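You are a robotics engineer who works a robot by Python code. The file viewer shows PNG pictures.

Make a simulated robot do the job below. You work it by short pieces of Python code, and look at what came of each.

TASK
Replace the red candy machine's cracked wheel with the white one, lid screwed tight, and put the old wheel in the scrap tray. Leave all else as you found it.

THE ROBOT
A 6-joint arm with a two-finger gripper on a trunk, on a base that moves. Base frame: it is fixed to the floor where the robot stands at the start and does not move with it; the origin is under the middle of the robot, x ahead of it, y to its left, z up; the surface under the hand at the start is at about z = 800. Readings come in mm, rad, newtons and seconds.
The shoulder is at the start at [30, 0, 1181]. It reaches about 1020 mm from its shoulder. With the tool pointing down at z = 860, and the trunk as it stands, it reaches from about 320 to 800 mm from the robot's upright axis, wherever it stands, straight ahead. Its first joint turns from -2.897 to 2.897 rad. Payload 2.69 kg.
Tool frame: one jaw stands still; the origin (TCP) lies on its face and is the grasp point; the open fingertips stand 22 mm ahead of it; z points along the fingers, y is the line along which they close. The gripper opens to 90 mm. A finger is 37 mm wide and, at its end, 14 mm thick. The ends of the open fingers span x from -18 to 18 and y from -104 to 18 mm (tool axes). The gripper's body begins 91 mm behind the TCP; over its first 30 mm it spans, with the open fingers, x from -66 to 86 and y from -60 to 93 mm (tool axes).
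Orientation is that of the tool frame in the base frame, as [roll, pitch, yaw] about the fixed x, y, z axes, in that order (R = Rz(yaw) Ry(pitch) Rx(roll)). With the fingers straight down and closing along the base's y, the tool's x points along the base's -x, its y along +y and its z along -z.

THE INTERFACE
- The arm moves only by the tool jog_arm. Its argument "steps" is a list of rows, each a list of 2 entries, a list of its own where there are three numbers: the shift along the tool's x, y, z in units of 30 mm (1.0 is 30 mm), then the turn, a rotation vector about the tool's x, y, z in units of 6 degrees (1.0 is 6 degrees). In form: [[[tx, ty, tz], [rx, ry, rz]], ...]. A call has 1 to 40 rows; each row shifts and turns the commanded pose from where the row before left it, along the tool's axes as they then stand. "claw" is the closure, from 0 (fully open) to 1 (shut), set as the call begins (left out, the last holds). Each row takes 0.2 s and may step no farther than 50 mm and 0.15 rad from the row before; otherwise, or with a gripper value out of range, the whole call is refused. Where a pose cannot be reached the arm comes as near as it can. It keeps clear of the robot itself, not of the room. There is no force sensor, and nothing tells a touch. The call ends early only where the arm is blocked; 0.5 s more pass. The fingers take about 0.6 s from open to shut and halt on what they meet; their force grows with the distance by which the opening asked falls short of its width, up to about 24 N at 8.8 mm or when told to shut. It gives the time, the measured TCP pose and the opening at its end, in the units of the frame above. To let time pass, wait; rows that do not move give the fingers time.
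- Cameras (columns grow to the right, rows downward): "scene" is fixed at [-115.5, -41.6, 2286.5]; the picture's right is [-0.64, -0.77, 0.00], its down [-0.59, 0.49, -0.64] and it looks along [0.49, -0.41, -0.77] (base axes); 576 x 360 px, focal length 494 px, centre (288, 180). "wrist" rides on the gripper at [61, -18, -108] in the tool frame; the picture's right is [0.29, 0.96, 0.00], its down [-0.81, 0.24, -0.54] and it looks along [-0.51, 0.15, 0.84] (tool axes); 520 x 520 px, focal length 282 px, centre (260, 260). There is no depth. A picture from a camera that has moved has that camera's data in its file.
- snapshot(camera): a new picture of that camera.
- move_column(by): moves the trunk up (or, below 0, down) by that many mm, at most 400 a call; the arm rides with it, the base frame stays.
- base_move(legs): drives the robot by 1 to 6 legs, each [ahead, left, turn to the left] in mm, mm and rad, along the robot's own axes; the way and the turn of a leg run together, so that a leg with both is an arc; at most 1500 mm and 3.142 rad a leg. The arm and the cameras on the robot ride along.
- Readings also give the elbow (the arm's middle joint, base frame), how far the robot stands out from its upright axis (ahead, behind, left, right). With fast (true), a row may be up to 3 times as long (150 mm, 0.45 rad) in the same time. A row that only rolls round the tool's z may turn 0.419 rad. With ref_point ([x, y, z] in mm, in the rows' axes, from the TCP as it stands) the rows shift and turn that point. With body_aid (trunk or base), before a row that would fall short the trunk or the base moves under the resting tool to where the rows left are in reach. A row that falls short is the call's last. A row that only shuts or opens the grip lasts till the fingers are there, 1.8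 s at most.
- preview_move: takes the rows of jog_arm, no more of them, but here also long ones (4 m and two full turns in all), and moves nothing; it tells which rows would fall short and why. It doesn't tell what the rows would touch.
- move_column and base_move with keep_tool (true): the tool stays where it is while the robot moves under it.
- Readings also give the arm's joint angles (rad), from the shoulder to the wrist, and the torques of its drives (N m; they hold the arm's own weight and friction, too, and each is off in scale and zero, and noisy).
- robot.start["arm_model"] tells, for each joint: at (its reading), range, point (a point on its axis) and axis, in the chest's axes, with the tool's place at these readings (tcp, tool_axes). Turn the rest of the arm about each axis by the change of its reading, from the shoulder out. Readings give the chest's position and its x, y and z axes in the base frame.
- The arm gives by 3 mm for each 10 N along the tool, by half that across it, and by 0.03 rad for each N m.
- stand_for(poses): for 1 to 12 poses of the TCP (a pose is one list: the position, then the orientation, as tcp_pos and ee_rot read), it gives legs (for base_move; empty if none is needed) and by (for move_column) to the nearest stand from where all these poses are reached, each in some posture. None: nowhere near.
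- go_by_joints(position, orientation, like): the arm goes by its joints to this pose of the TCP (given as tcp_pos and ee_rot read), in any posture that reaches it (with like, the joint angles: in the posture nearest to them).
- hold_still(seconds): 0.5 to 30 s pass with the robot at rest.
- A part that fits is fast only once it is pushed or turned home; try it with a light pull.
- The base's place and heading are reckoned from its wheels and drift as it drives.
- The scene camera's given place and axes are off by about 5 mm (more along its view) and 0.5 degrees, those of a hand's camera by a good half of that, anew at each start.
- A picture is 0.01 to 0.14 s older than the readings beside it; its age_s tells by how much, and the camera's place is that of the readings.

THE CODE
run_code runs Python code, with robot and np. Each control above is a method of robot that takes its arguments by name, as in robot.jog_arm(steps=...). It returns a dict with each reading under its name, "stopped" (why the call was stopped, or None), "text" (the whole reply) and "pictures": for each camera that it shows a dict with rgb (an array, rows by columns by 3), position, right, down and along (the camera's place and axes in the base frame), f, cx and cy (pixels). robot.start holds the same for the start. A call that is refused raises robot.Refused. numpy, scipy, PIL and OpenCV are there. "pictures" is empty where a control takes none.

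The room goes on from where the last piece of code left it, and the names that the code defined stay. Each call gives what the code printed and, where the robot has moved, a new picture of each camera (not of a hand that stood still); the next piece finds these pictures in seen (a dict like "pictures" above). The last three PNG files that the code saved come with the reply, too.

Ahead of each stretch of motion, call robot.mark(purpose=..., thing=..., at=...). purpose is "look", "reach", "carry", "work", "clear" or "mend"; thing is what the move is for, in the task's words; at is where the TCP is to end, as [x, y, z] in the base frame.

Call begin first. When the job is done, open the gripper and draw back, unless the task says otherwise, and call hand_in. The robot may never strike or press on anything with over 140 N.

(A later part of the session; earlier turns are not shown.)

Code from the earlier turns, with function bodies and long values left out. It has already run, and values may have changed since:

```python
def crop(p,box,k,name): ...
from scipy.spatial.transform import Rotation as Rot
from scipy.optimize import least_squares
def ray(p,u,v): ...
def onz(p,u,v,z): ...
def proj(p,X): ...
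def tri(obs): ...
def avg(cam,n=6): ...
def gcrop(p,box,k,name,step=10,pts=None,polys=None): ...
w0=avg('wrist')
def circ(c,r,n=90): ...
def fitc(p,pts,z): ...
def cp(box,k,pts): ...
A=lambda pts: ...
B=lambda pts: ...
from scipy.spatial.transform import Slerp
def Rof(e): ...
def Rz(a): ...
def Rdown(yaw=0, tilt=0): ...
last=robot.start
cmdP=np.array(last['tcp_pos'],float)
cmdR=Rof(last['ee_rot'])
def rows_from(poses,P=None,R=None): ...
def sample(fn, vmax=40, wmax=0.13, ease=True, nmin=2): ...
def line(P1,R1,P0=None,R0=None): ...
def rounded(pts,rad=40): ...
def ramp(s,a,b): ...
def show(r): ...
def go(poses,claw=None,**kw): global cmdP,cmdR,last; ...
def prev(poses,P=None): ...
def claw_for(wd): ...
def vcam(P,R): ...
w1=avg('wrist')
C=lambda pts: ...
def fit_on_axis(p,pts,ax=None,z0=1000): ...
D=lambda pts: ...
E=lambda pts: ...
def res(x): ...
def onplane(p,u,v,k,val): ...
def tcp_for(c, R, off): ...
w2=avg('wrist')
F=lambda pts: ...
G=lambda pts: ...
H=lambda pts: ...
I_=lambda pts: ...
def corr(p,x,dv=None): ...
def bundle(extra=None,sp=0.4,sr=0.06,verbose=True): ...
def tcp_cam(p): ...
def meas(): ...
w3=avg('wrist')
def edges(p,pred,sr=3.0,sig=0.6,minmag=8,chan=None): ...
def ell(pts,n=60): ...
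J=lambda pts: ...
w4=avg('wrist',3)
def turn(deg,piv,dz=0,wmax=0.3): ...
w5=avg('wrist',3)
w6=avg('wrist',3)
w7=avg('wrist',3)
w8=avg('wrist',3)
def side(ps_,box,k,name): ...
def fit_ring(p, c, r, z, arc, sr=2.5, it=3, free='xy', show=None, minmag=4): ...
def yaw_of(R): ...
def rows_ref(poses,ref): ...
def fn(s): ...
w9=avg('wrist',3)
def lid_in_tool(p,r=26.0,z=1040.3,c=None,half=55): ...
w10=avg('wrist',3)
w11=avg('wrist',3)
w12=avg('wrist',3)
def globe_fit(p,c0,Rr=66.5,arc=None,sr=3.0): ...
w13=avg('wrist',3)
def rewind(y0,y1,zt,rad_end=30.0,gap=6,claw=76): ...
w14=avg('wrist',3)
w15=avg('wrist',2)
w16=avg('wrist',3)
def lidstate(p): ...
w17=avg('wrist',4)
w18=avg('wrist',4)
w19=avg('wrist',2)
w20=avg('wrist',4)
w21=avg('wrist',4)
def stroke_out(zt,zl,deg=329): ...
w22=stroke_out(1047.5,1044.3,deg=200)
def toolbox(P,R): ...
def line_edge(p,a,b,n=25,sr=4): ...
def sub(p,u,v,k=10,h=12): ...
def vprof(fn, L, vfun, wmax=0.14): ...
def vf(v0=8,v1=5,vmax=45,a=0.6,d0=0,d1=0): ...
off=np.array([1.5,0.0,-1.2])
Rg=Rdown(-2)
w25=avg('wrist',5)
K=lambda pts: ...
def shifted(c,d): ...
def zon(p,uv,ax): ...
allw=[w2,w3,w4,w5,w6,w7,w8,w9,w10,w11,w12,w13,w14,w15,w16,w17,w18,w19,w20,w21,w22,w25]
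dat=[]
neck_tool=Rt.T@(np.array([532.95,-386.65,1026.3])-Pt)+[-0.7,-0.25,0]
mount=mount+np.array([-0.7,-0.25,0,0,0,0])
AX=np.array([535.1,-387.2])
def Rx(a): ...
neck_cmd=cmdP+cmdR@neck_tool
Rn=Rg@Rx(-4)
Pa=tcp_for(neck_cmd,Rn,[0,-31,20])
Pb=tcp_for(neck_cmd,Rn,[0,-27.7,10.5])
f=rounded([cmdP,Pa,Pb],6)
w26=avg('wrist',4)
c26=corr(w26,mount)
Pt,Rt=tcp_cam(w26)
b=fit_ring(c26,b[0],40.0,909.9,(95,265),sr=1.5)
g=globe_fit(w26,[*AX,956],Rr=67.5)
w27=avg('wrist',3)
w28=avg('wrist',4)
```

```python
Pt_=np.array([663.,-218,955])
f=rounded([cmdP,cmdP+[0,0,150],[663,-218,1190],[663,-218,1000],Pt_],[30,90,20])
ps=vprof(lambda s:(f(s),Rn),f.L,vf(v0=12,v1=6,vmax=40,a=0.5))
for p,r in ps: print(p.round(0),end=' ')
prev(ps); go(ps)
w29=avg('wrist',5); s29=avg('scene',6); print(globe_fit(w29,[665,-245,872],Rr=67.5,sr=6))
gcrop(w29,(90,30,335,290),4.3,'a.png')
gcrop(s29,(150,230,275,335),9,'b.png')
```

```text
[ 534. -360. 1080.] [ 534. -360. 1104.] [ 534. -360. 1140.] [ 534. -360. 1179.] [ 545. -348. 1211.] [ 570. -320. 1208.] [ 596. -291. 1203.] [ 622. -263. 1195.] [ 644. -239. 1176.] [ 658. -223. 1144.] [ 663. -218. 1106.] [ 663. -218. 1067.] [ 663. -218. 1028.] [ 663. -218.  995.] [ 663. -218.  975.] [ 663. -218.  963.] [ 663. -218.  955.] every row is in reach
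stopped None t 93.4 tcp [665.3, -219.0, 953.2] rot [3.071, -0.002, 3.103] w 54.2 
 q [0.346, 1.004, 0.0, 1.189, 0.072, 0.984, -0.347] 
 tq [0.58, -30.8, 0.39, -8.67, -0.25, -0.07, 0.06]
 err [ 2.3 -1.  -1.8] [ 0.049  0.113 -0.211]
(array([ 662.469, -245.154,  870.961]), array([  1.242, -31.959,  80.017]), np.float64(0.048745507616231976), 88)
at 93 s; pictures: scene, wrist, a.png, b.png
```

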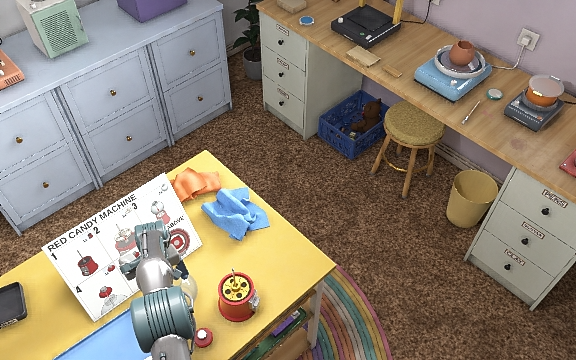

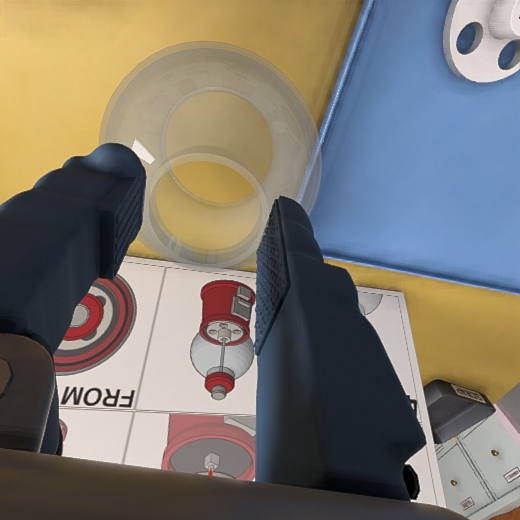

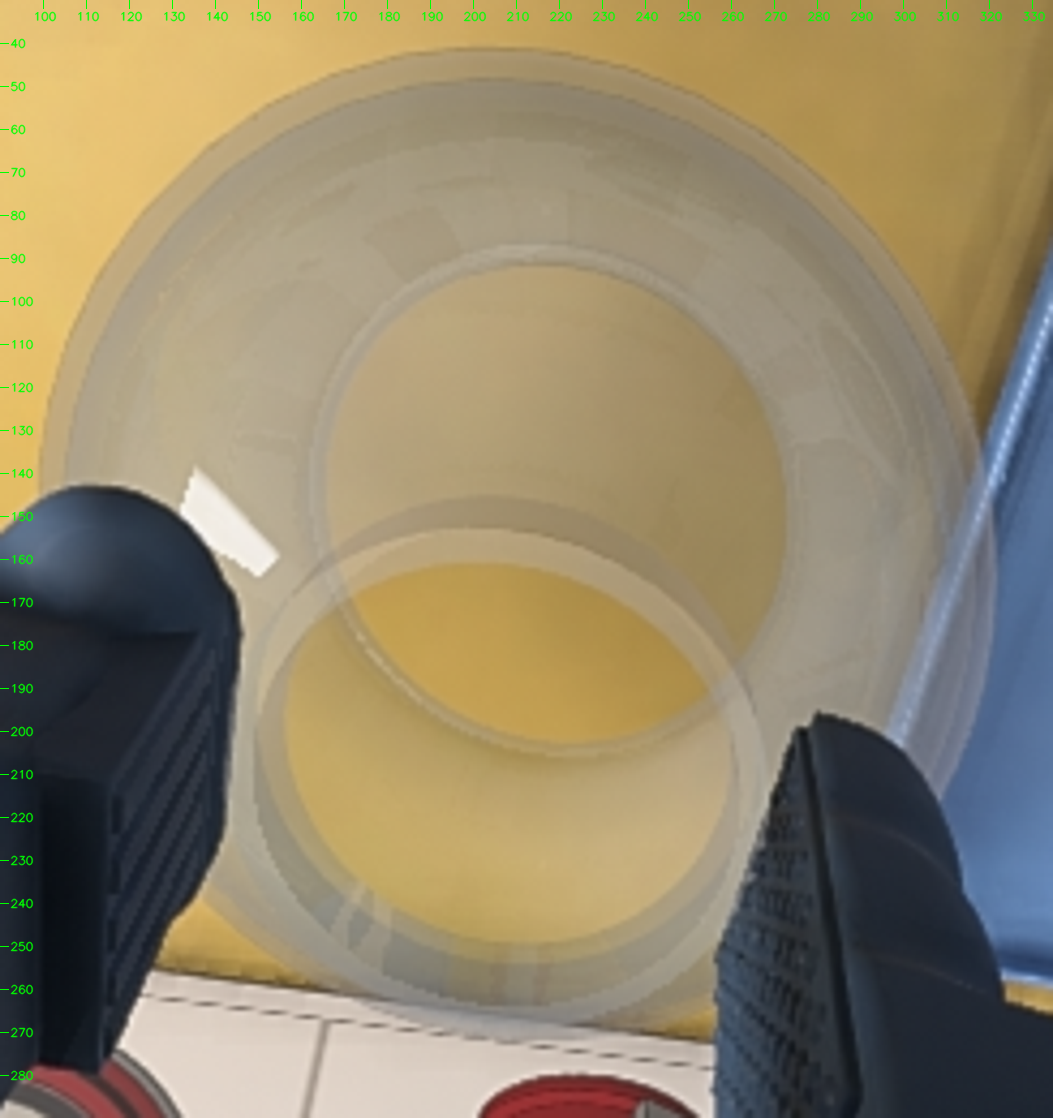

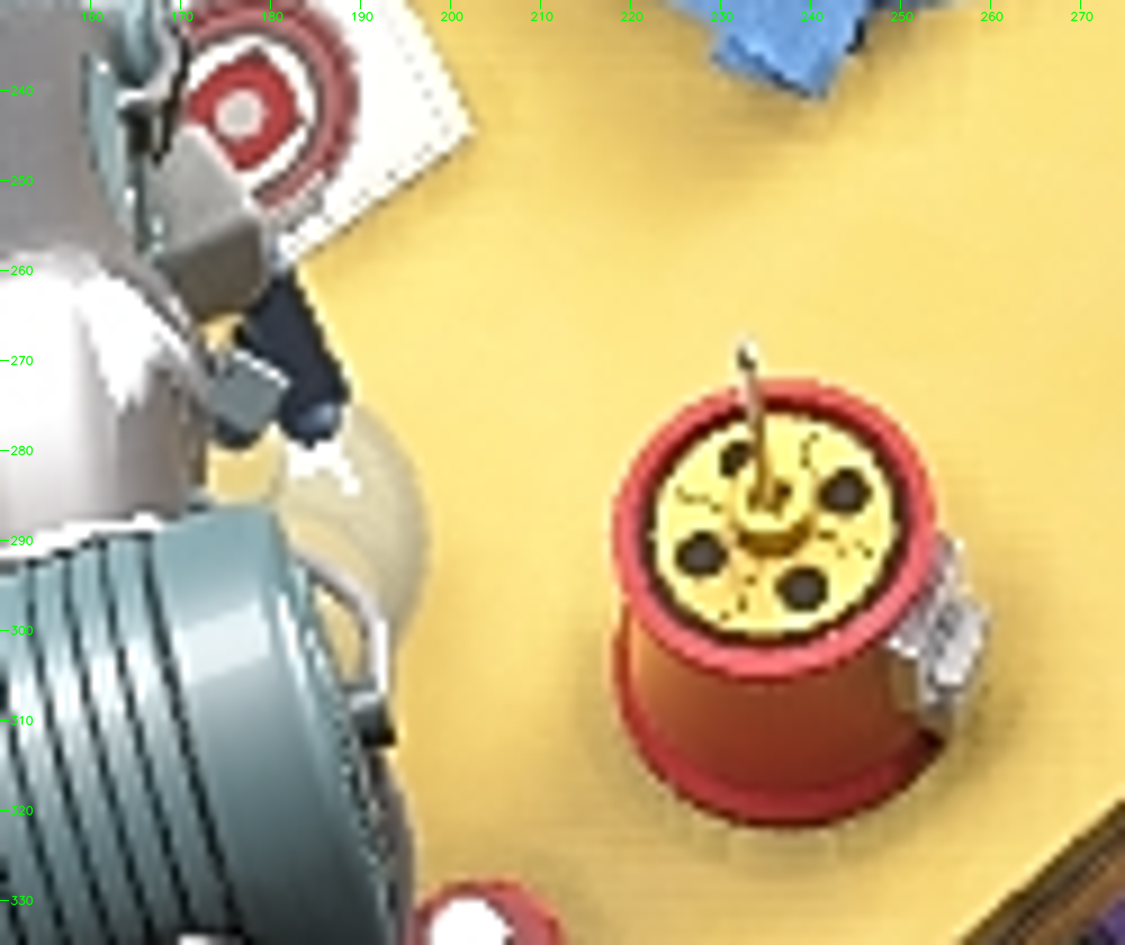

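```python
L_=lambda pts:cp((90,30),4.3,pts)
c29=corr(w29,mount)
inn=L_([(325,470),(350,370),(430,290),(540,265),(650,290),(750,380),(788,510),(765,630),(690,712),(570,743),(450,715),(365,630)])
out_=L_([(308,470),(335,360),(420,272),(540,243),(660,272),(765,365),(803,510),(700,725),(570,757),(440,727),(350,635)])
for q in (inn,out_): print(fit_on_axis(c29,q,np.array([662.47,-245.15]),z0=820))
```

```text
(array([821.135,  42.953]), np.float64(0.42825659235873664), (array([ 662.464, -245.41 ]), np.float64(42.94957460500594), np.float64(0.3872253745595562)))
(array([821.405,  46.002]), np.float64(0.4963825090031083), (array([ 662.455, -245.343]), np.float64(45.98155394403279), np.float64(0.4787517621459361)))
at 93 s; pictures: none, as the robot has not moved
```

```python
go(vprof(line(cmdP+[0,0,-22.5],Rn),22.5,vf(v0=6,v1=2,vmax=8,a=0.4)))
w30=avg('wrist',3); print(globe_fit(w30,[663,-245,849.5],Rr=67.5,sr=5))
side([w29,w30],(85,25,335,290),3,'a.png')
```

```text
stopped None t 94.5 tcp [665.3, -219.2, 937.9] rot [3.076, 0.001, 3.102] w 54.2 
 q [0.346, 1.031, 0.0, 1.18, 0.07, 0.963, -0.346] 
 tq [0.21, -21.26, -0.19, -4.95, -0.35, -0.6, -0.06]
 err [ 2.3 -1.2  5.4] [-0.244 -0.048 -0.269]
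(array([ 662.264, -244.817,  850.956]), array([  1.369, -30.675,  85.205]), np.float64(0.21770171805761152), 61)
at 95 s; pictures: scene, wrist, a.png
```

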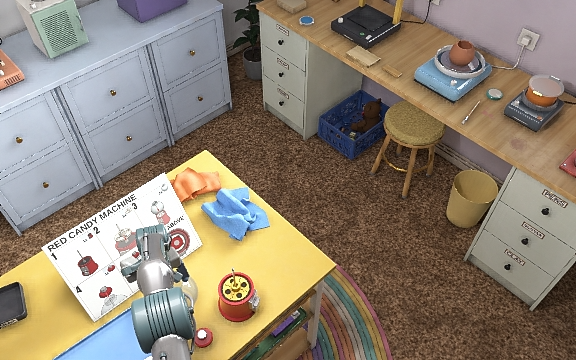

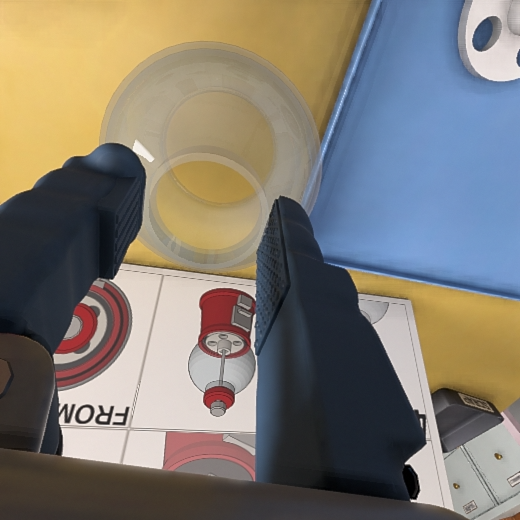

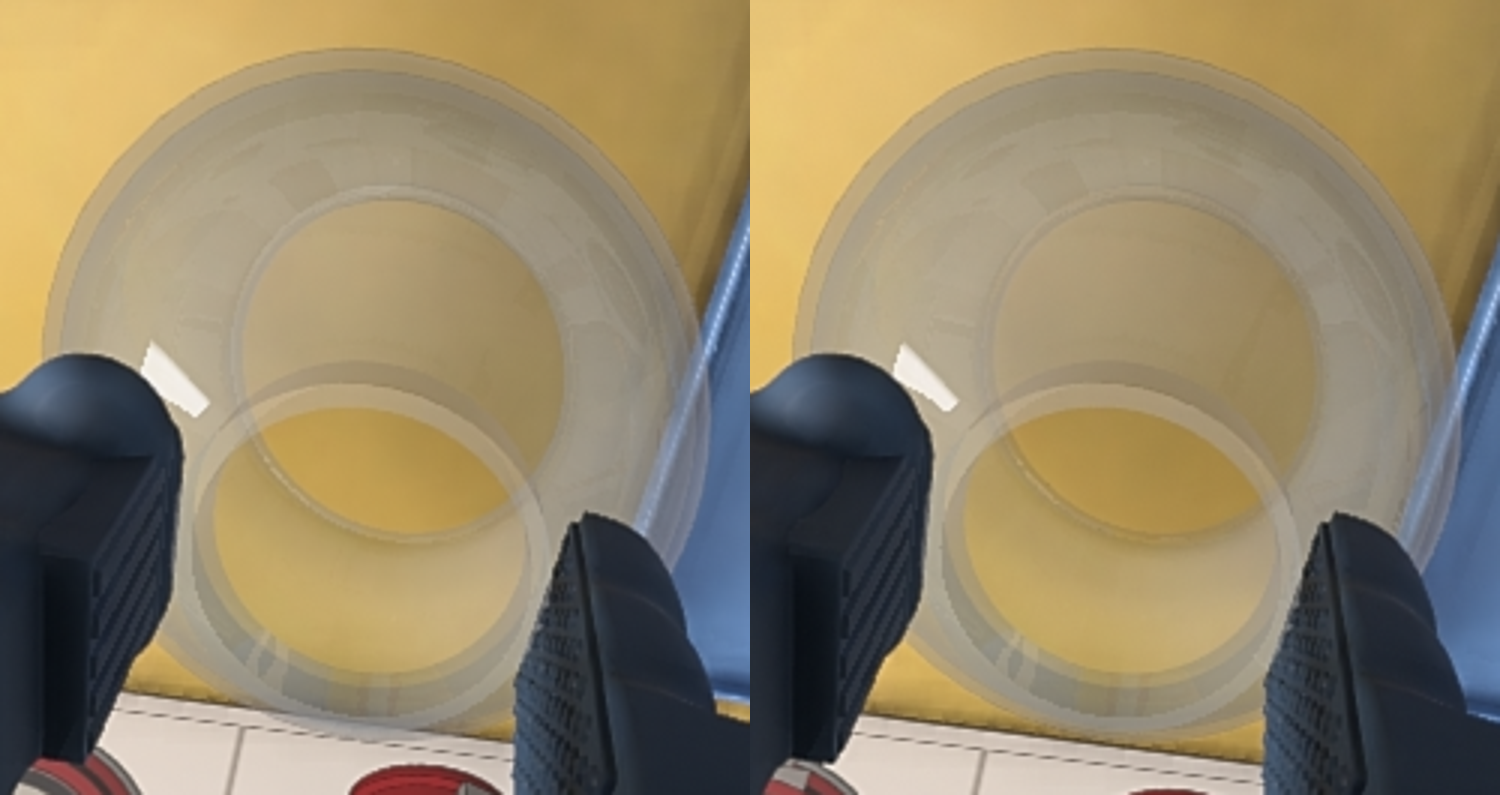

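```python
gcrop(s29,(0,270,50,340),14,'a.png',step=5)
gcrop(w29,(410,365,510,455),10,'b.png')
gcrop(w22,(410,380,510,470),10,'c.png')
```

```text
at 95 s; pictures: a.png, b.png, c.png
```

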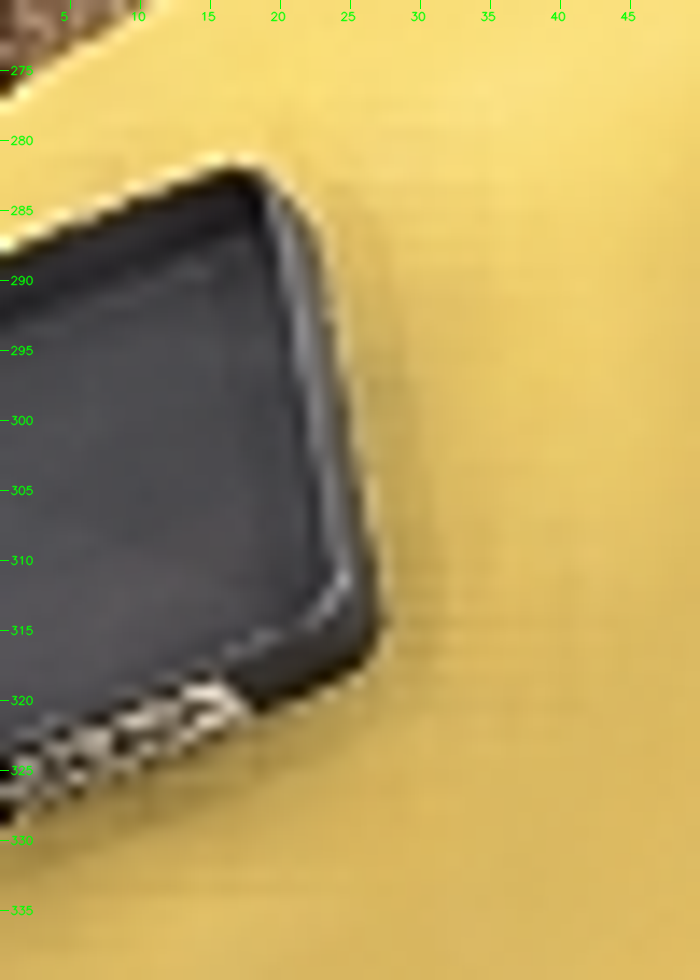

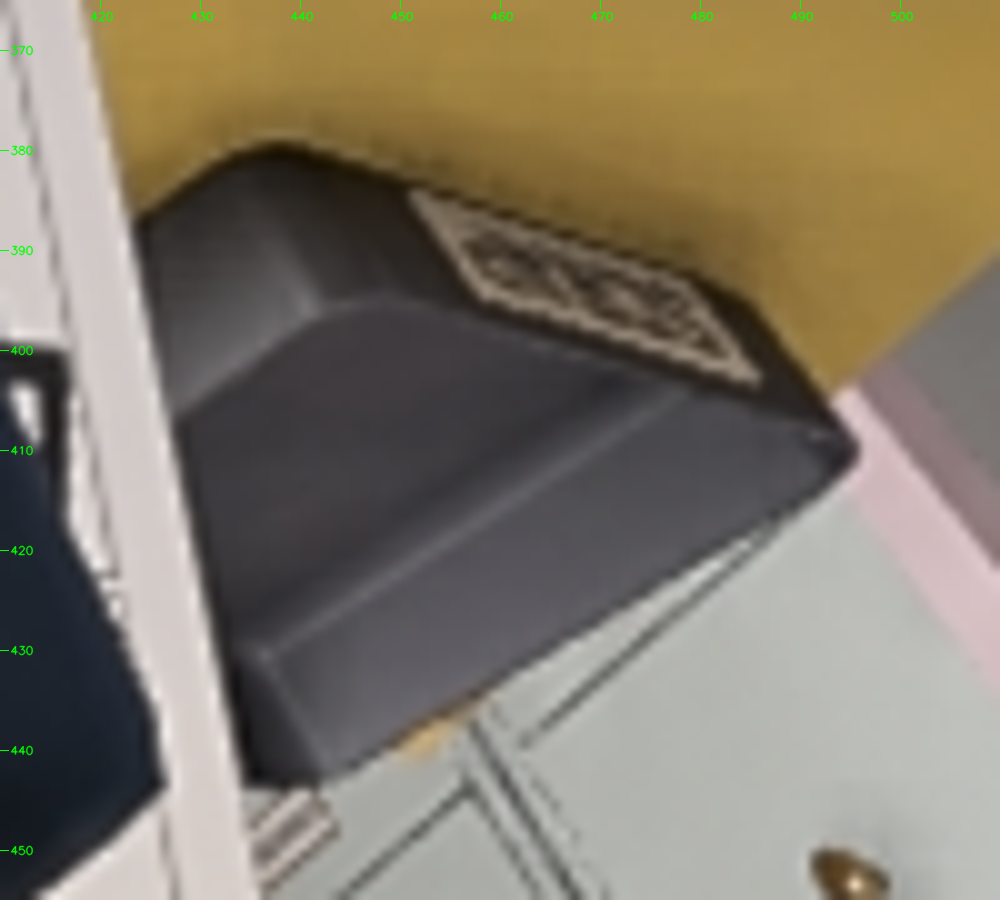

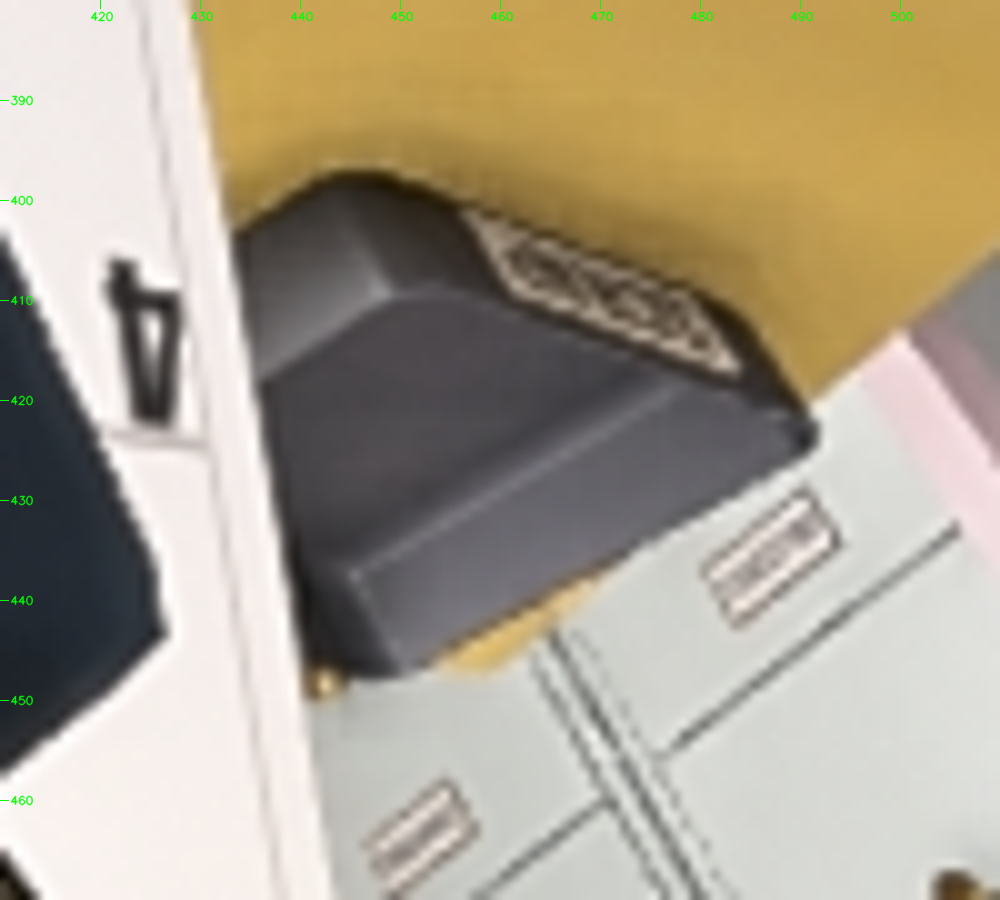

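```python
c22=corr(w22,mount)
M_=lambda pts:cp((410,365),10,pts); N_=lambda pts:cp((410,380),10,pts)
# calibrate the scene camera's turn on known points
kn=[((535.1,-387.2,909.9),(235.7,288.1)),((526.8,-68.2,830),(155,358.5)),((436,-722,800),(336,265)),((792,-423,804),(202.7,244.3))]
def scam(x):
    q=dict(s29); M=Rot.from_rotvec(np.radians(x[:3])).as_matrix()@np.c_[s29['right'],s29['down'],s29['along']]
    q.update(right=M[:,0],down=M[:,1],along=M[:,2],position=s29['position']+x[3:]); return q
r=least_squares(lambda x:np.r_[np.ravel([proj(scam(x),a)-b for a,b in kn])/0.7,x[:3]/0.5,x[3:]/5],np.zeros(6)); print(r.x,r.fun[:8]); sc=scam(r.x)
print('near-right top',tri([(c29,*M_([(335,308)])[0]),(c22,*N_([(400,292)])[0]),(sc,24,313)]))
print('near-right bottom',onz(c29,*M_([(265,143)])[0],800),onz(c22,*N_([(350,170)])[0],800),onz(sc,26.5,317,800))
print('near-left bottom',onz(c29,*M_([(745,298)])[0],800),onz(c22,*N_([(730,310)])[0],800))
for z in (825,830,835):
    print(z,'NL',onz(c29,*M_([(852,445)])[0],z),onz(c22,*N_([(815,430)])[0],z),'FL',onz(c29,*M_([(325,785)])[0],z),onz(c22,*N_([(400,678)])[0],z),'FR',onz(sc,18,282.3,z),'NR',onz(sc,24,313,z))
print('floor FL',onz(c29,*M_([(262,655)])[0],803),onz(c22,*N_([(355,575)])[0],803))
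print('card top',[tri([(sc,41.5,247.5),(corr(w1,mount),519,490)])], [onz(sc,41.5,247.5,z) for z in (950,1000,1050)],[onz(sc,164.5,172.5,z) for z in (950,1000,1050)], onz(sc,94.5,321.5,802))
print('base front',[onz(corr(w0,mount),u,v,z) for u,v in ((400,88),(352,72),(470,65)) for z in (100,200,)])
```

```text
[-0.282  0.232  0.258 -5.933  2.83  10.98 ] [ 1.886 -3.981 -3.224  5.231 -1.37  -0.176  3.293 -1.763]
near-right top (array([940.178, 165.287, 818.678]), [array([ 1.2, -3.1]), array([ 1.7, -2.4]), array([-0.5, -3.5])])
near-right bottom [933.489 158.351 800.   ] [936.188 158.249 800.   ] [922.262 170.068 800.   ]
near-left bottom [960.291 276.54  800.   ] [962.473 274.048 800.   ]
825 NL [962.245 278.1   825.   ] [964.654 278.026 825.   ] FL [1084.649  257.304  825.   ] [1085.387  256.464  825.   ] FR [1041.604  142.732  825.   ] NR [922.975 167.644 825.   ]
830 NL [954.661 266.987 830.   ] [957.326 268.189 830.   ] FL [1074.453  246.635  830.   ] [1076.241  246.952  830.   ] FR [1037.655  142.116  830.   ] NR [919.429 166.944 830.   ]
835 NL [947.078 255.874 835.   ] [949.998 258.352 835.   ] FL [1064.257  235.966  835.   ] [1067.096  237.44   835.   ] FR [1033.705  141.5    835.   ] NR [915.882 166.243 835.   ]
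floor FL [1081.548  256.189  803.   ] [1082.649  256.207  803.   ]
card top [(array([ 969.98 ,    9.624, 1020.777]), [array([ 2.2, -4.9]), array([ 6.9, -7.2])])] [array([1017.339,   24.809,  950.   ]), array([ 975.083,   22.45 , 1000.   ]), array([ 932.828,   20.091, 1050.   ])] [array([1044.39 , -438.022,  950.   ]), array([1001.131, -423.207, 1000.   ]), array([ 957.871, -408.392, 1050.   ])] [769.617   9.282 802.   ]
base front [array([253.507,  92.451, 100.   ]), array([264.099,  51.456, 200.   ]), array([258.793, -64.094, 100.   ]), array([268.854, -89.353, 200.   ]), array([144.75 , 255.968, 100.   ]), array([166.275, 198.535, 200.   ])]
at 95 s; pictures: none, as the robot has not moved
```

```python
am=robot.start['arm_model']; JI=[0,1,3,4,5,6]
def fk(q,chest=None,CA=None):
    chest=np.array(last['chest position']) if chest is None else chest; CA=np.array(last['chest axes']).T if CA is None else CA
    Rr=np.eye(3); t=np.zeros(3)
    for i in JI:
        a=np.array(am['axis'][i]); p=np.array(am['point'][i]); Ri=Rot.from_rotvec(a/np.linalg.norm(a)*(q[i]-am['at'][i])).as_matrix()
        t=t+Rr@(p-Ri@p); Rr=Rr@Ri
    return chest+CA@(Rr@np.array(am['tcp'])+t),CA@Rr@np.array(am['tool_axes']).T
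print(fk(last['joint angles'])[0],last['tcp_pos'],last['chest position'],last['robot x, y, heading'],last['trunk travel left (down, up)'])
def ik(P,R,q0,chest=None):
    q0=np.array(q0,float)
    def res(x):
        q=q0.copy(); q[JI]=x; p,r=fk(q,chest); return np.r_[(p-P),300*Rot.from_matrix(r@R.T).as_rotvec(),0.05*(x-q0[JI])]
    o=least_squares(res,q0[JI]); q=q0.copy(); q[JI]=o.x; return q,np.linalg.norm(o.fun[:6])
def sim(poses,q0=None,chest=None,every=1):
    q=np.array(last['joint angles'] if q0 is None else q0,float)
    for i,(P,R) in enumerate(poses):
        q2,e=ik(P,R,q,chest)
        if i%every==0 or i==len(poses)-1 or np.abs(q2-q).max()>0.3: print(np.round(P),q2[JI].round(2),'step',np.abs(q2-q).max().round(2),'err',round(e,1))
        q=q2
    return q
ch=np.array(last['chest position'])+[75,40,0]
Ro=Rdown(5,42); cO=[12.5,-13.3,15]
pa=tcp_for([*AX,920],Ro,cO)
q=sim(sample(line(pa+[-60,0,60],Ro,[738,-178,1000],Rn)),chest=ch,every=3)
q=sim(sample(line(pa,Ro,pa+[-60,0,60],Ro))+sample(line(pa+[0,0,150],Ro,pa,Ro)),q,ch,2)
Rs=Rdown(12,42); pb=tcp_for([1003,208,823],Rs,cO)
f=rounded([pa+[0,0,150],[700,130,1070],pb+[0,0,70],pb],100)
q=sim(sample(lambda s:(f(s),Rdown(5+7*s,42))),q,ch,3)
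print('white')
Rw=Rdown(120,-33); cW=[-12.5,-13.3,15]; pw=tcp_for([527,-68,823],Rw,cW)
q=sim(sample(line(pw+[0,0,100],Rw,pb+[0,0,70],Rs))+sample(line(pw,Rw,pw+[0,0,100],Rw)),q,ch,3)
Rp=Rdown(60,-33); pp=tcp_for([*AX,920],Rp,cW)
q=sim(sample(line(pp+[0,0,150],Rp,pw+[0,0,200],Rw))+sample(line(pp,Rp,pp+[0,0,150],Rp)),q,ch,3)
```

```text
[ 679.399 -218.685  926.467] [665.3, -219.2, 937.9] [-16.2, -0.9, 1182.9] [2.6, -1.3, -0.004] [-250.0, 290.0]
[ 723. -189. 1000.] [ 0.39  0.84  1.36  0.1   0.93 -0.42] step 0.19 err 0.0
[ 630. -258. 1000.] [ 0.6   0.64  1.78  0.43  0.54 -0.96] step 0.24 err 0.0
[ 599. -281. 1000.] [ 0.69  0.61  1.87  0.65  0.48 -1.27] step 0.31 err 0.0
[ 569. -303. 1000.] [ 0.79  0.59  1.95  0.91  0.47 -1.62] step 0.35 err 0.0
[ 538. -326. 1000.] [ 0.89  0.58  2.    1.13  0.51 -1.95] step 0.32 err 0.0
[ 473. -374. 1000.] [ 1.12  0.62  2.04  1.36  0.69 -2.39] step 0.05 err 0.0
[ 485. -374.  988.] [ 1.1   0.65  2.02  1.39  0.68 -2.41] step 0.03 err 0.0
[ 525. -374.  948.] [ 1.02  0.76  1.95  1.5   0.65 -2.46] step 0.05 err 0.0
[ 533. -374.  956.] [ 1.01  0.75  1.93  1.48  0.64 -2.42] step 0.05 err 0.0
[ 533. -374. 1021.] [ 1.01  0.62  1.94  1.32  0.66 -2.22] step 0.1 err 0.0
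[ 533. -374. 1078.] [ 1.01  0.51  1.92  1.18  0.7  -2.04] step 0.08 err 0.0
[ 533. -374. 1090.] [ 1.01  0.49  1.92  1.15  0.71 -2.  ] step 0.04 err 0.0
[ 539. -356. 1089.] [ 0.98  0.47  1.96  1.18  0.69 -2.02] step 0.04 err 0.0
[ 576. -245. 1085.] [ 0.77  0.38  2.15  1.42  0.55 -2.12] step 0.09 err 0.0
[ 613. -134. 1080.] [ 0.51  0.32  2.26  1.73  0.41 -2.24] step 0.11 err 0.0
[ 649.  -23. 1076.] [ 0.22  0.33  2.27  2.15  0.28 -2.44] step 0.15 err 0.0
[ 692.   85. 1068.] [-0.05  0.4   2.17  2.73  0.18 -2.81] step 0.21 err 0.0
[ 776.  153. 1030.] [-0.16  0.62  1.89  3.12  0.11 -3.12] step 0.11 err 0.0
[876. 183. 978.] [-0.18  0.9   1.5   3.19 -0.01 -3.19] step 0.14 err 0.0
[970. 212. 916.] [-0.19  1.23  0.97  3.16 -0.21 -3.16] step 0.2 err 0.0
[1000.  221.  843.] [-0.2   1.5   0.58  3.17 -0.32 -3.18] step 0.05 err 0.0
white
[986. 212. 913.] [-0.19  1.29  0.82  3.2  -0.32 -3.27] step 0.23 err 0.0
[903. 162. 918.] [-0.14  1.07  1.22  3.26 -0.29 -3.7 ] step 0.12 err 0.0
[821. 111. 924.] [-0.1   0.92  1.51  3.08 -0.3  -3.91] step 0.09 err 0.0
[739.  60. 929.] [-0.08  0.79  1.76  2.73 -0.3  -3.93] step 0.13 err 0.0
[657.  10. 934.] [-0.05  0.68  2.    2.23 -0.32 -3.79] step 0.18 err 0.0
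[574. -41. 939.] [-0.02  0.59  2.25  1.65 -0.4  -3.55] step 0.19 err 0.0
[517. -77. 942.] [ 0.01  0.55  2.43  1.28 -0.51 -3.43] step 0.06 err 0.0
[517. -77. 873.] [ 0.01  0.76  2.38  1.02 -0.58 -3.13] step 0.1 err 0.0
[517. -77. 842.] [ 0.01  0.85  2.35  0.95 -0.61 -3.04] step 0.03 err 0.0
[ 517.  -94. 1045.] [ 0.05  0.28  2.39  1.86 -0.52 -4.07] step 1.02 err 0.0
[ 519. -201. 1062.] [ 0.27  0.35  2.2   2.11 -0.63 -4.22] step 0.08 err 0.0
[ 521. -308. 1078.] [ 0.46  0.47  1.92  2.32 -0.81 -4.3 ] step 0.1 err 0.0
[ 522. -383. 1089.] [ 0.57  0.59  1.67  2.43 -0.98 -4.33] step 0.05 err 0.0
[ 522. -383. 1008.] [ 0.57  0.71  1.7   2.35 -0.87 -4.19] step 0.06 err 0.0
[ 522. -383.  939.] [ 0.57  0.84  1.7   2.27 -0.79 -4.07] step 0.02 err 0.0
at 95 s; pictures: none, as the robot has not moved
```

```python
robot.mark(purpose='clear',thing='globe',at=[665,-215,990])
go([(cmdP+[0,0,4],Rn),(cmdP+[0,0,6.8],Rn)])
go([(cmdP.copy(),Rn)]*2,claw=claw_for(66))
w31=avg('wrist',2); g31=globe_fit(w31,[662.5,-245,856],Rr=67.5); print(g31)
Pgt=cmdP.copy()
robot.mark(purpose='reach',thing='cracked wheel',at=[505,-262,1060])
f=rounded([cmdP,cmdP+[0,4,12],cmdP+[-5,4,70],[430,-302,1060]],[5,40])
Rmid=Rdown(3,30); sl=Slerp([0,1],Rot.from_matrix([Rn,Rmid]))
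ps=vprof(lambda s:(f(s),sl(ramp(s,0.2,1)).as_matrix()),f.L,vf(v0=8,v1=12))
sim(ps,every=3); prev(ps)
```

```text
stopped None t 95.1 tcp [665.7, -219.3, 937.9] rot [3.077, -0.001, 3.102] w 54.9 
 q [0.344, 1.028, 0.0, 1.183, 0.066, 0.965, -0.342] 
 tq [0.5, -30.07, 0.26, -8.15, 0.04, -0.13, -0.05]
 err [ 2.7 -1.3 -1.4] [-0.297  0.068 -0.268]
stopped None t 96.1 tcp [664.9, -219.0, 937.8] rot [3.072, -0.001, 3.104] w 65.4 
 q [0.346, 1.026, 0.0, 1.189, 0.073, 0.96, -0.349] 
 tq [1.52, -29.11, -0.28, -8.48, -0.32, -0.09, -0.03]
 err [ 1.9 -1.  -1.5] [-0.011  0.058 -0.154]
(array([ 663.1  , -246.471,  856.728]), array([  1.385, -32.239,  79.72 ]), np.float64(0.051789466576799725), 88)
[ 663. -215.  949.] [ 0.35  0.95  1.29  0.08  0.93 -0.37] step 0.1 err 0.0
[ 622. -228. 1017.] [ 0.4   0.74  1.5   0.12  0.85 -0.45] step 0.19 err 0.0
[ 506. -273. 1043.] [ 0.62  0.45  2.    0.52  0.48 -1.08] step 0.28 err 0.0
[ 469. -287. 1051.] [ 0.72  0.39  2.11  0.77  0.44 -1.43] step 0.35 err 0.0
[ 430. -302. 1060.] [ 0.83  0.33  2.21  1.04  0.47 -1.8 ] step 0.13 err 0.0
every row is in reach
at 96 s; pictures: scene, wrist
```

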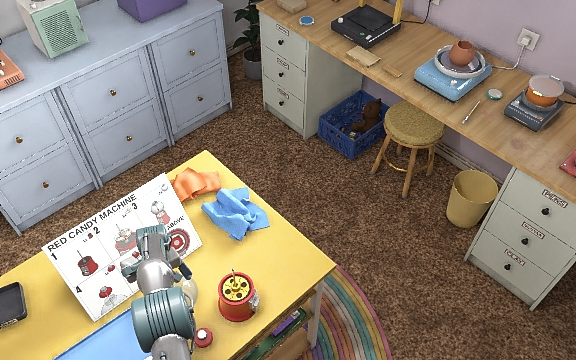

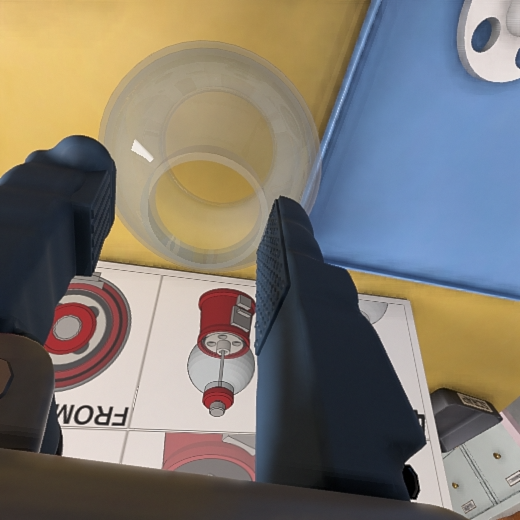

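```python
go(ps)
w32=avg('wrist',3); b0=np.array(last['robot x, y, heading']); m0=meas()[0]
last=robot.base_move(legs=[[75,40,0]]); print(last['text'])
b1=np.array(last['robot x, y, heading']); dth=np.degrees(b1[2]-b0[2])
cmdP=np.r_[b1[:2],0]+Rz(dth)@(cmdP-np.r_[b0[:2],0]); cmdR=Rz(dth)@cmdR
w33=avg('wrist',4); print(meas()[0]-cmdP,np.degrees(Rot.from_matrix(Rof(last['ee_rot'])@cmdR.T).as_rotvec()))
c33=corr(w33,mount)
gcrop(w33,(0,0,520,520),2,'a.png',step=50,polys=[proj(c33,circ([*AX,909.9],40)),proj(c33,circ([526.8,-68.2,813],40))])
```

```text
stopped None t 98.6 tcp [432.2, -303.7, 1059.4] rot [-3.139, 0.528, -3.09] w 65.4 
 q [0.794, 0.375, 0.0, 2.162, 1.014, 0.445, -1.745] 
 tq [0.29, -17.13, -0.41, -6.83, 0.12, 0.23, -0.06]
 err [ 2.2 -1.7 -0.6] [-0.115 -0.259 -0.119]
time_s: 100.0
tcp_pos: [507.2, -261.3, 1058.9]
ee_rot: [-3.138, 0.522, -3.088]
gripper_width: 65.4
joint angles: [0.824, 0.374, 0.0, 2.162, 1.019, 0.464, -1.772]
joint torques: [1.68, -17.93, -0.18, -6.43, 0.12, 0.15, 0.01]
elbow: [231.0, -95.8, 1545.7]
trunk travel left (down, up): [-250.0, 290.0]
robot x, y, heading: [75.7, 41.2, -0.0]
stands out: [461.0, 271.0, 271.0, 386.0]
chest position: [67.6, 47.7, 1184.6]
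chest axes: [[1.0, 0.0006, 0.0062], [-0.0006, 1.0, -0.007], [-0.0062, 0.007, 1.0]]
[ 3.068 -3.13  -0.293] [-0.183  0.082 -0.261]
at 100 s; pictures: scene, wrist, a.png
```

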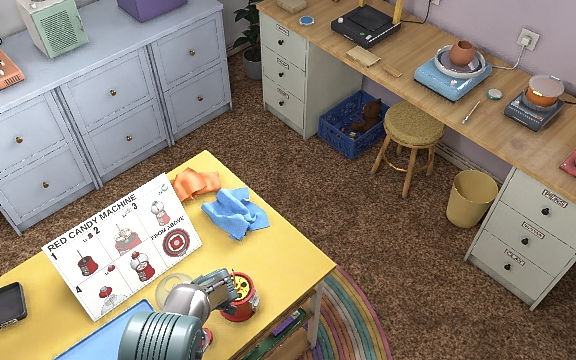

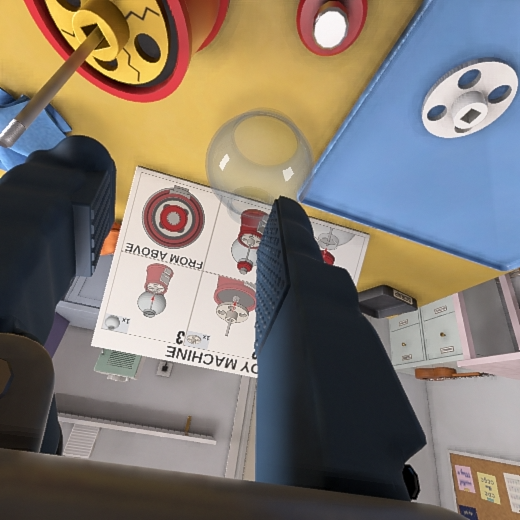

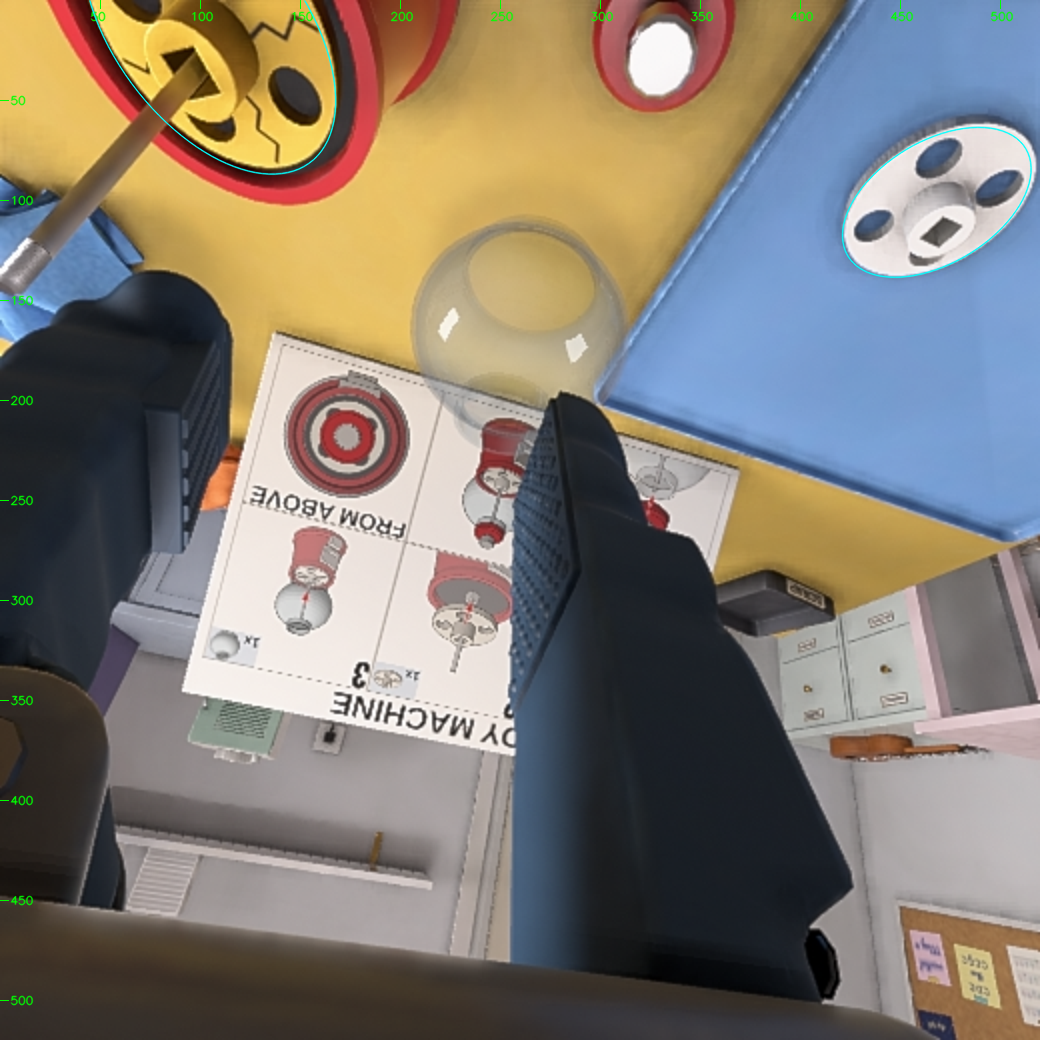

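```python
off=np.array([2.5,-2.4,-0.6])
print('rod top',zon(c33,(5.5,141.5),AX))
pa=tcp_for([*AX,920],Ro,[12.5,-17.5,15])
Ppre=pa-Ro[:,2]*50-off
print(pa,Ppre)
f=rounded([cmdP,[470,-330,1030],Ppre],40); sl=Slerp([0,1],Rot.from_matrix([cmdR,Ro]))
ps=vprof(lambda s:(f(s),sl(ramp(s,0,0.8)).as_matrix()),f.L,vf(v0=15,v1=6,vmax=35))
for P_,R_ in ps:
    tips=np.array([P_+R_@[x,y,22] for x in (-18,18) for y in (-80,-45,0,18)]); print(P_.round(),np.linalg.norm(tips[:,:2]-AX,axis=1).min().round(),tips[:,0].max().round(),tips[:,2].min().round())
prev(ps); go(ps,claw=claw_for(46))
w34=avg('wrist',5); c34=corr(w34,mount)
gcrop(w34,(130,90,330,300),5,'a.png',polys=[proj(c34,circ([*AX,909.9],40)),proj(c34,circ([*AX,930],14))])
```

```text
rod top [ 533.987 -388.58  1029.182]
[ 532.83  -369.832  939.511] [ 497.001 -370.348  977.269]
[ 497. -273. 1054.] 37.0 529.0 1025.0
[ 485. -298. 1043.] 21.0 518.0 1015.0
[ 478. -324. 1028.] 28.0 512.0 1000.0
[ 482. -347. 1008.] 22.0 517.0 979.0
[ 490. -359.  992.] 20.0 525.0 963.0
[ 494. -366.  983.] 23.0 529.0 954.0
[ 497. -370.  977.] 22.0 532.0 949.0
every row is in reach
stopped None t 102.3 tcp [499.2, -377.4, 977.8] rot [-3.137, 0.732, -3.054] w 45.5 
 q [1.061, 0.71, 0.0, 1.962, 1.417, 0.658, -2.402] 
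 tq [1.49, -21.69, 0.35, -5.77, 0.14, 0.88, 0.03]
 err [ 2.199 -7.052  0.531] [-0.2    0.042 -0.157]
at 102 s; pictures: scene, wrist, a.png
```

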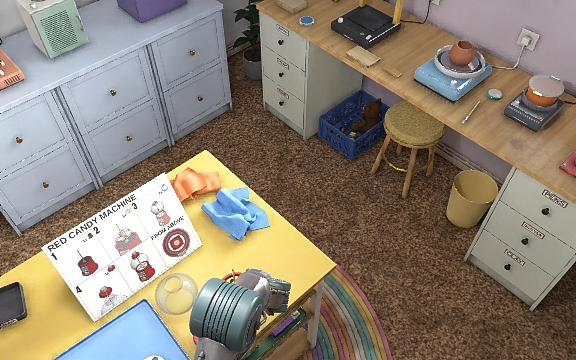

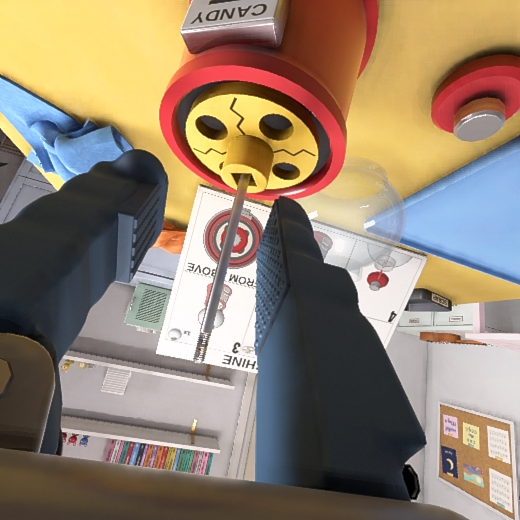

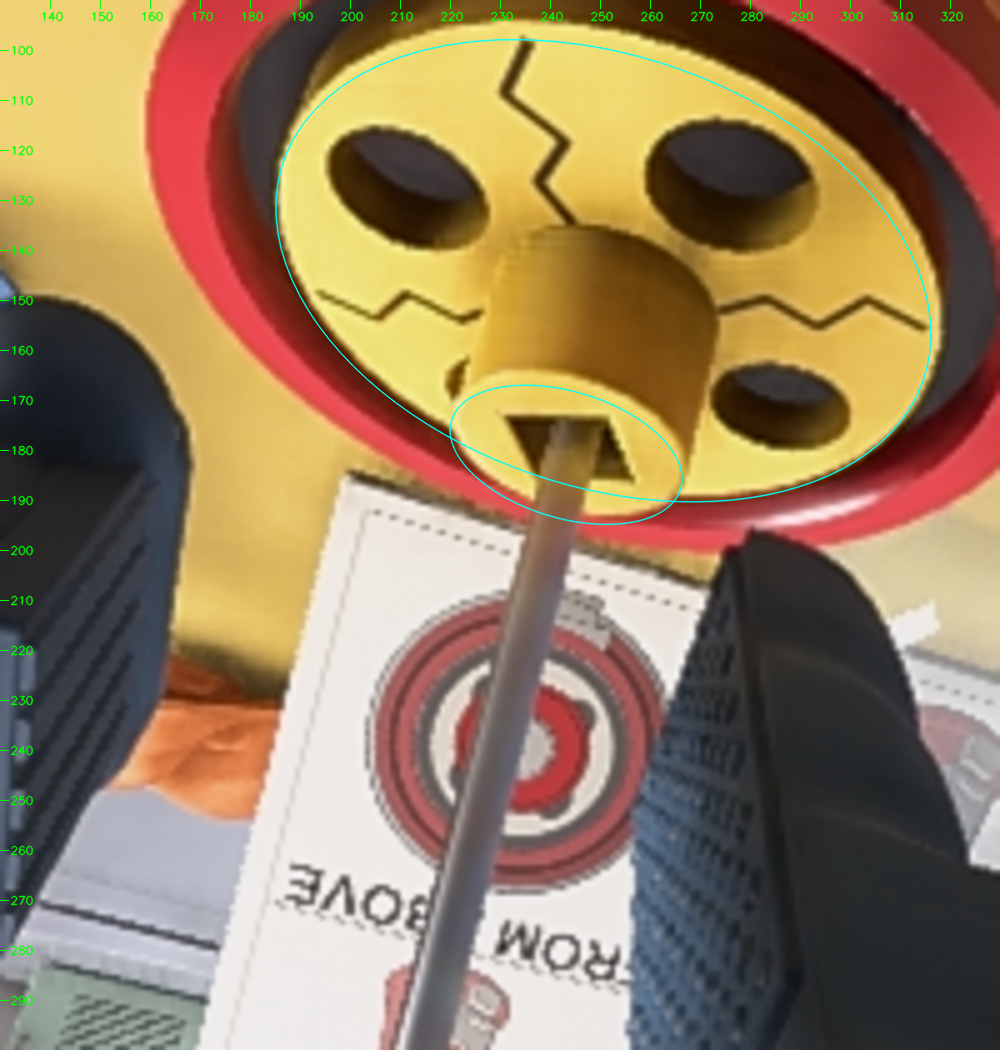

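```python
def ring3(p,c0,r,arc,sr=4):
    cc=corr(p,mount); a=fit_ring(cc,c0[:2],r,c0[2],arc,sr=sr,it=2); a=fit_ring(cc,a[0],r,a[2],arc,sr=sr*0.7,free='xyz',it=2); a=fit_ring(cc,a[0],r,a[2],arc,sr=1.5,free='xyz',it=2)
    Pt,Rt=tcp_cam(p); W_=np.r_[a[0],a[2]]; return W_,Rt.T@(W_-Pt),a[3],a[4]
W_,T_,e,ep=ring3(w34,[*AX,909.9],40.0,(10,330)); print(W_,T_,e)
O_=lambda pts:cp((130,90),5,pts)
hubt=O_([(451,425),(470,385),(520,368),(590,378),(660,420),(683,470),(660,508),(600,516),(520,500),(470,465)])
print('hub top',fit_on_axis(c34,hubt,W_[:2],z0=930))
hubb=O_([(495,255),(530,230),(580,224),(650,240),(700,278),(718,320)])
print('hub foot',fit_on_axis(c34,hubb,W_[:2],z0=910))
print('rod top',zon(c34,(199.5,362),W_[:2]))
hs=[onz(c34,*q,W_[2]) for q in O_([(409,188),(731,186),(781,406)])]; print(hs)
d=hs[2]-hs[0]; print('hole az',np.degrees(np.arctan2(d[1],d[0])))
sq=[onz(c34,*q,W_[2]+19.3) for q in O_([(501,414),(608,418),(635,483)])]; print(sq,[ (np.linalg.norm(sq[i+1]-sq[i]).round(1),np.degrees(np.arctan2(*(sq[i+1]-sq[i])[1::-1])).round(1)) for i in (0,1)])
gcrop(w34,(140,0,370,230),4.5,'a.png',pts=ep)
```

```text
[ 532.58  -387.048  910.11 ] [ 21.06  -13.599  71.337] 0.07589403099249026
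hub top (array([930.158,  14.408]), np.float64(0.5878888024479902), (array([ 532.653, -387.666]), np.float64(14.382861945746761), np.float64(0.396379093797362)))
hub foot (array([910.342,  14.227]), np.float64(0.32234454758758574), (array([ 532.565, -387.476]), np.float64(14.170801718661687), np.float64(0.12169737838795044)))
rod top [ 532.54  -386.715 1032.094]
[array([ 525.102, -412.692,  910.11 ]), array([ 506.463, -380.676,  910.11 ]), array([ 538.458, -361.609,  910.11 ])]
hole az 75.34782201041028
[array([ 531.443, -396.073,  929.41 ]), array([ 524.876, -384.9  ,  929.41 ]), array([ 535.888, -378.325,  929.41 ])] [(np.float64(13.0), np.float64(120.4)), (np.float64(12.8), np.float64(30.8))]
at 102 s; pictures: a.png
```

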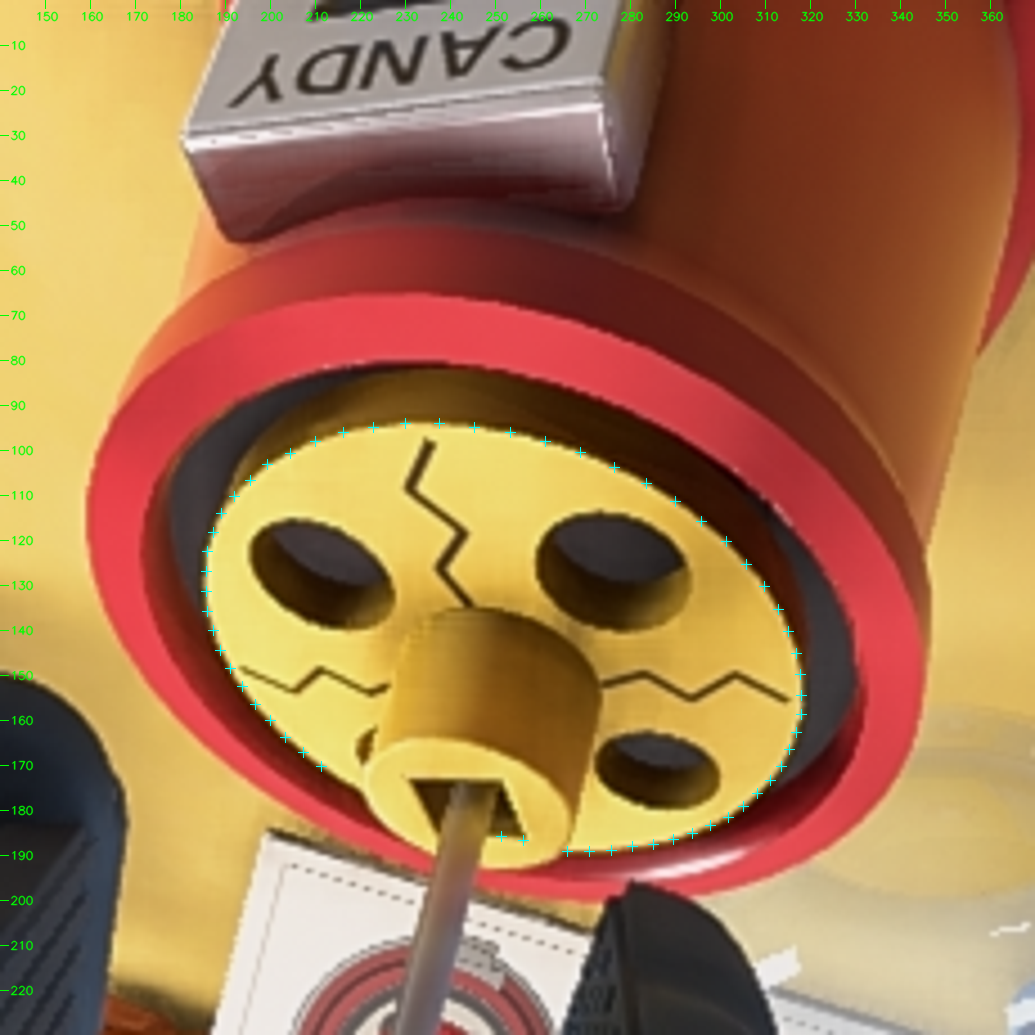

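```python
up=lambda R:R.T@np.array([0,0,1.])
hub_cmd=cmdP+cmdR@(T_+10*up(cmdR))
P1_=tcp_for(hub_cmd,Ro,[12.5,-17.5,50]); P2_=tcp_for(hub_cmd,Ro,[12.5,-17,20]); P3_=tcp_for(hub_cmd,Ro,[12.5,-14.2,15.5])
robot.mark(purpose='reach',thing='cracked wheel',at=list(P3_+[2,-7,0.5]))
f=rounded([cmdP,P1_,P2_,P3_],[6,3])
go(vprof(lambda s:(f(s),Ro),f.L,vf(v0=8,v1=3,vmax=14,a=0.5)))
w35=avg('wrist',4); c35=corr(w35,mount)
W_,T_,e,ep=ring3(w35,[533,-387.2,910],40.0,(140,215)); print(W_,T_,e,'hub mid',T_+10*up(cmdR))
gcrop(w35,(100,60,400,330),3.6,'a.png',pts=ep,polys=[proj(c35,circ([533,-387.2,930],14.2))])
```

```text
stopped None t 103.8 tcp [529.5, -372.6, 938.6] rot [-3.137, 0.732, -3.056] w 45.5 
 q [1.005, 0.806, 0.0, 1.909, 1.52, 0.63, -2.468] 
 tq [0.44, -24.28, -0.06, -5.25, 0.18, 0.91, -0.09]
 err [ 1.669 -5.553 -1.446] [-0.2    0.042 -0.272]
[ 533.476 -387.452  908.51 ] [ 18.364 -15.636  23.579] 0.04015777753225436 hub mid [ 11.673 -15.636  16.148]
at 104 s; pictures: scene, wrist, a.png
```

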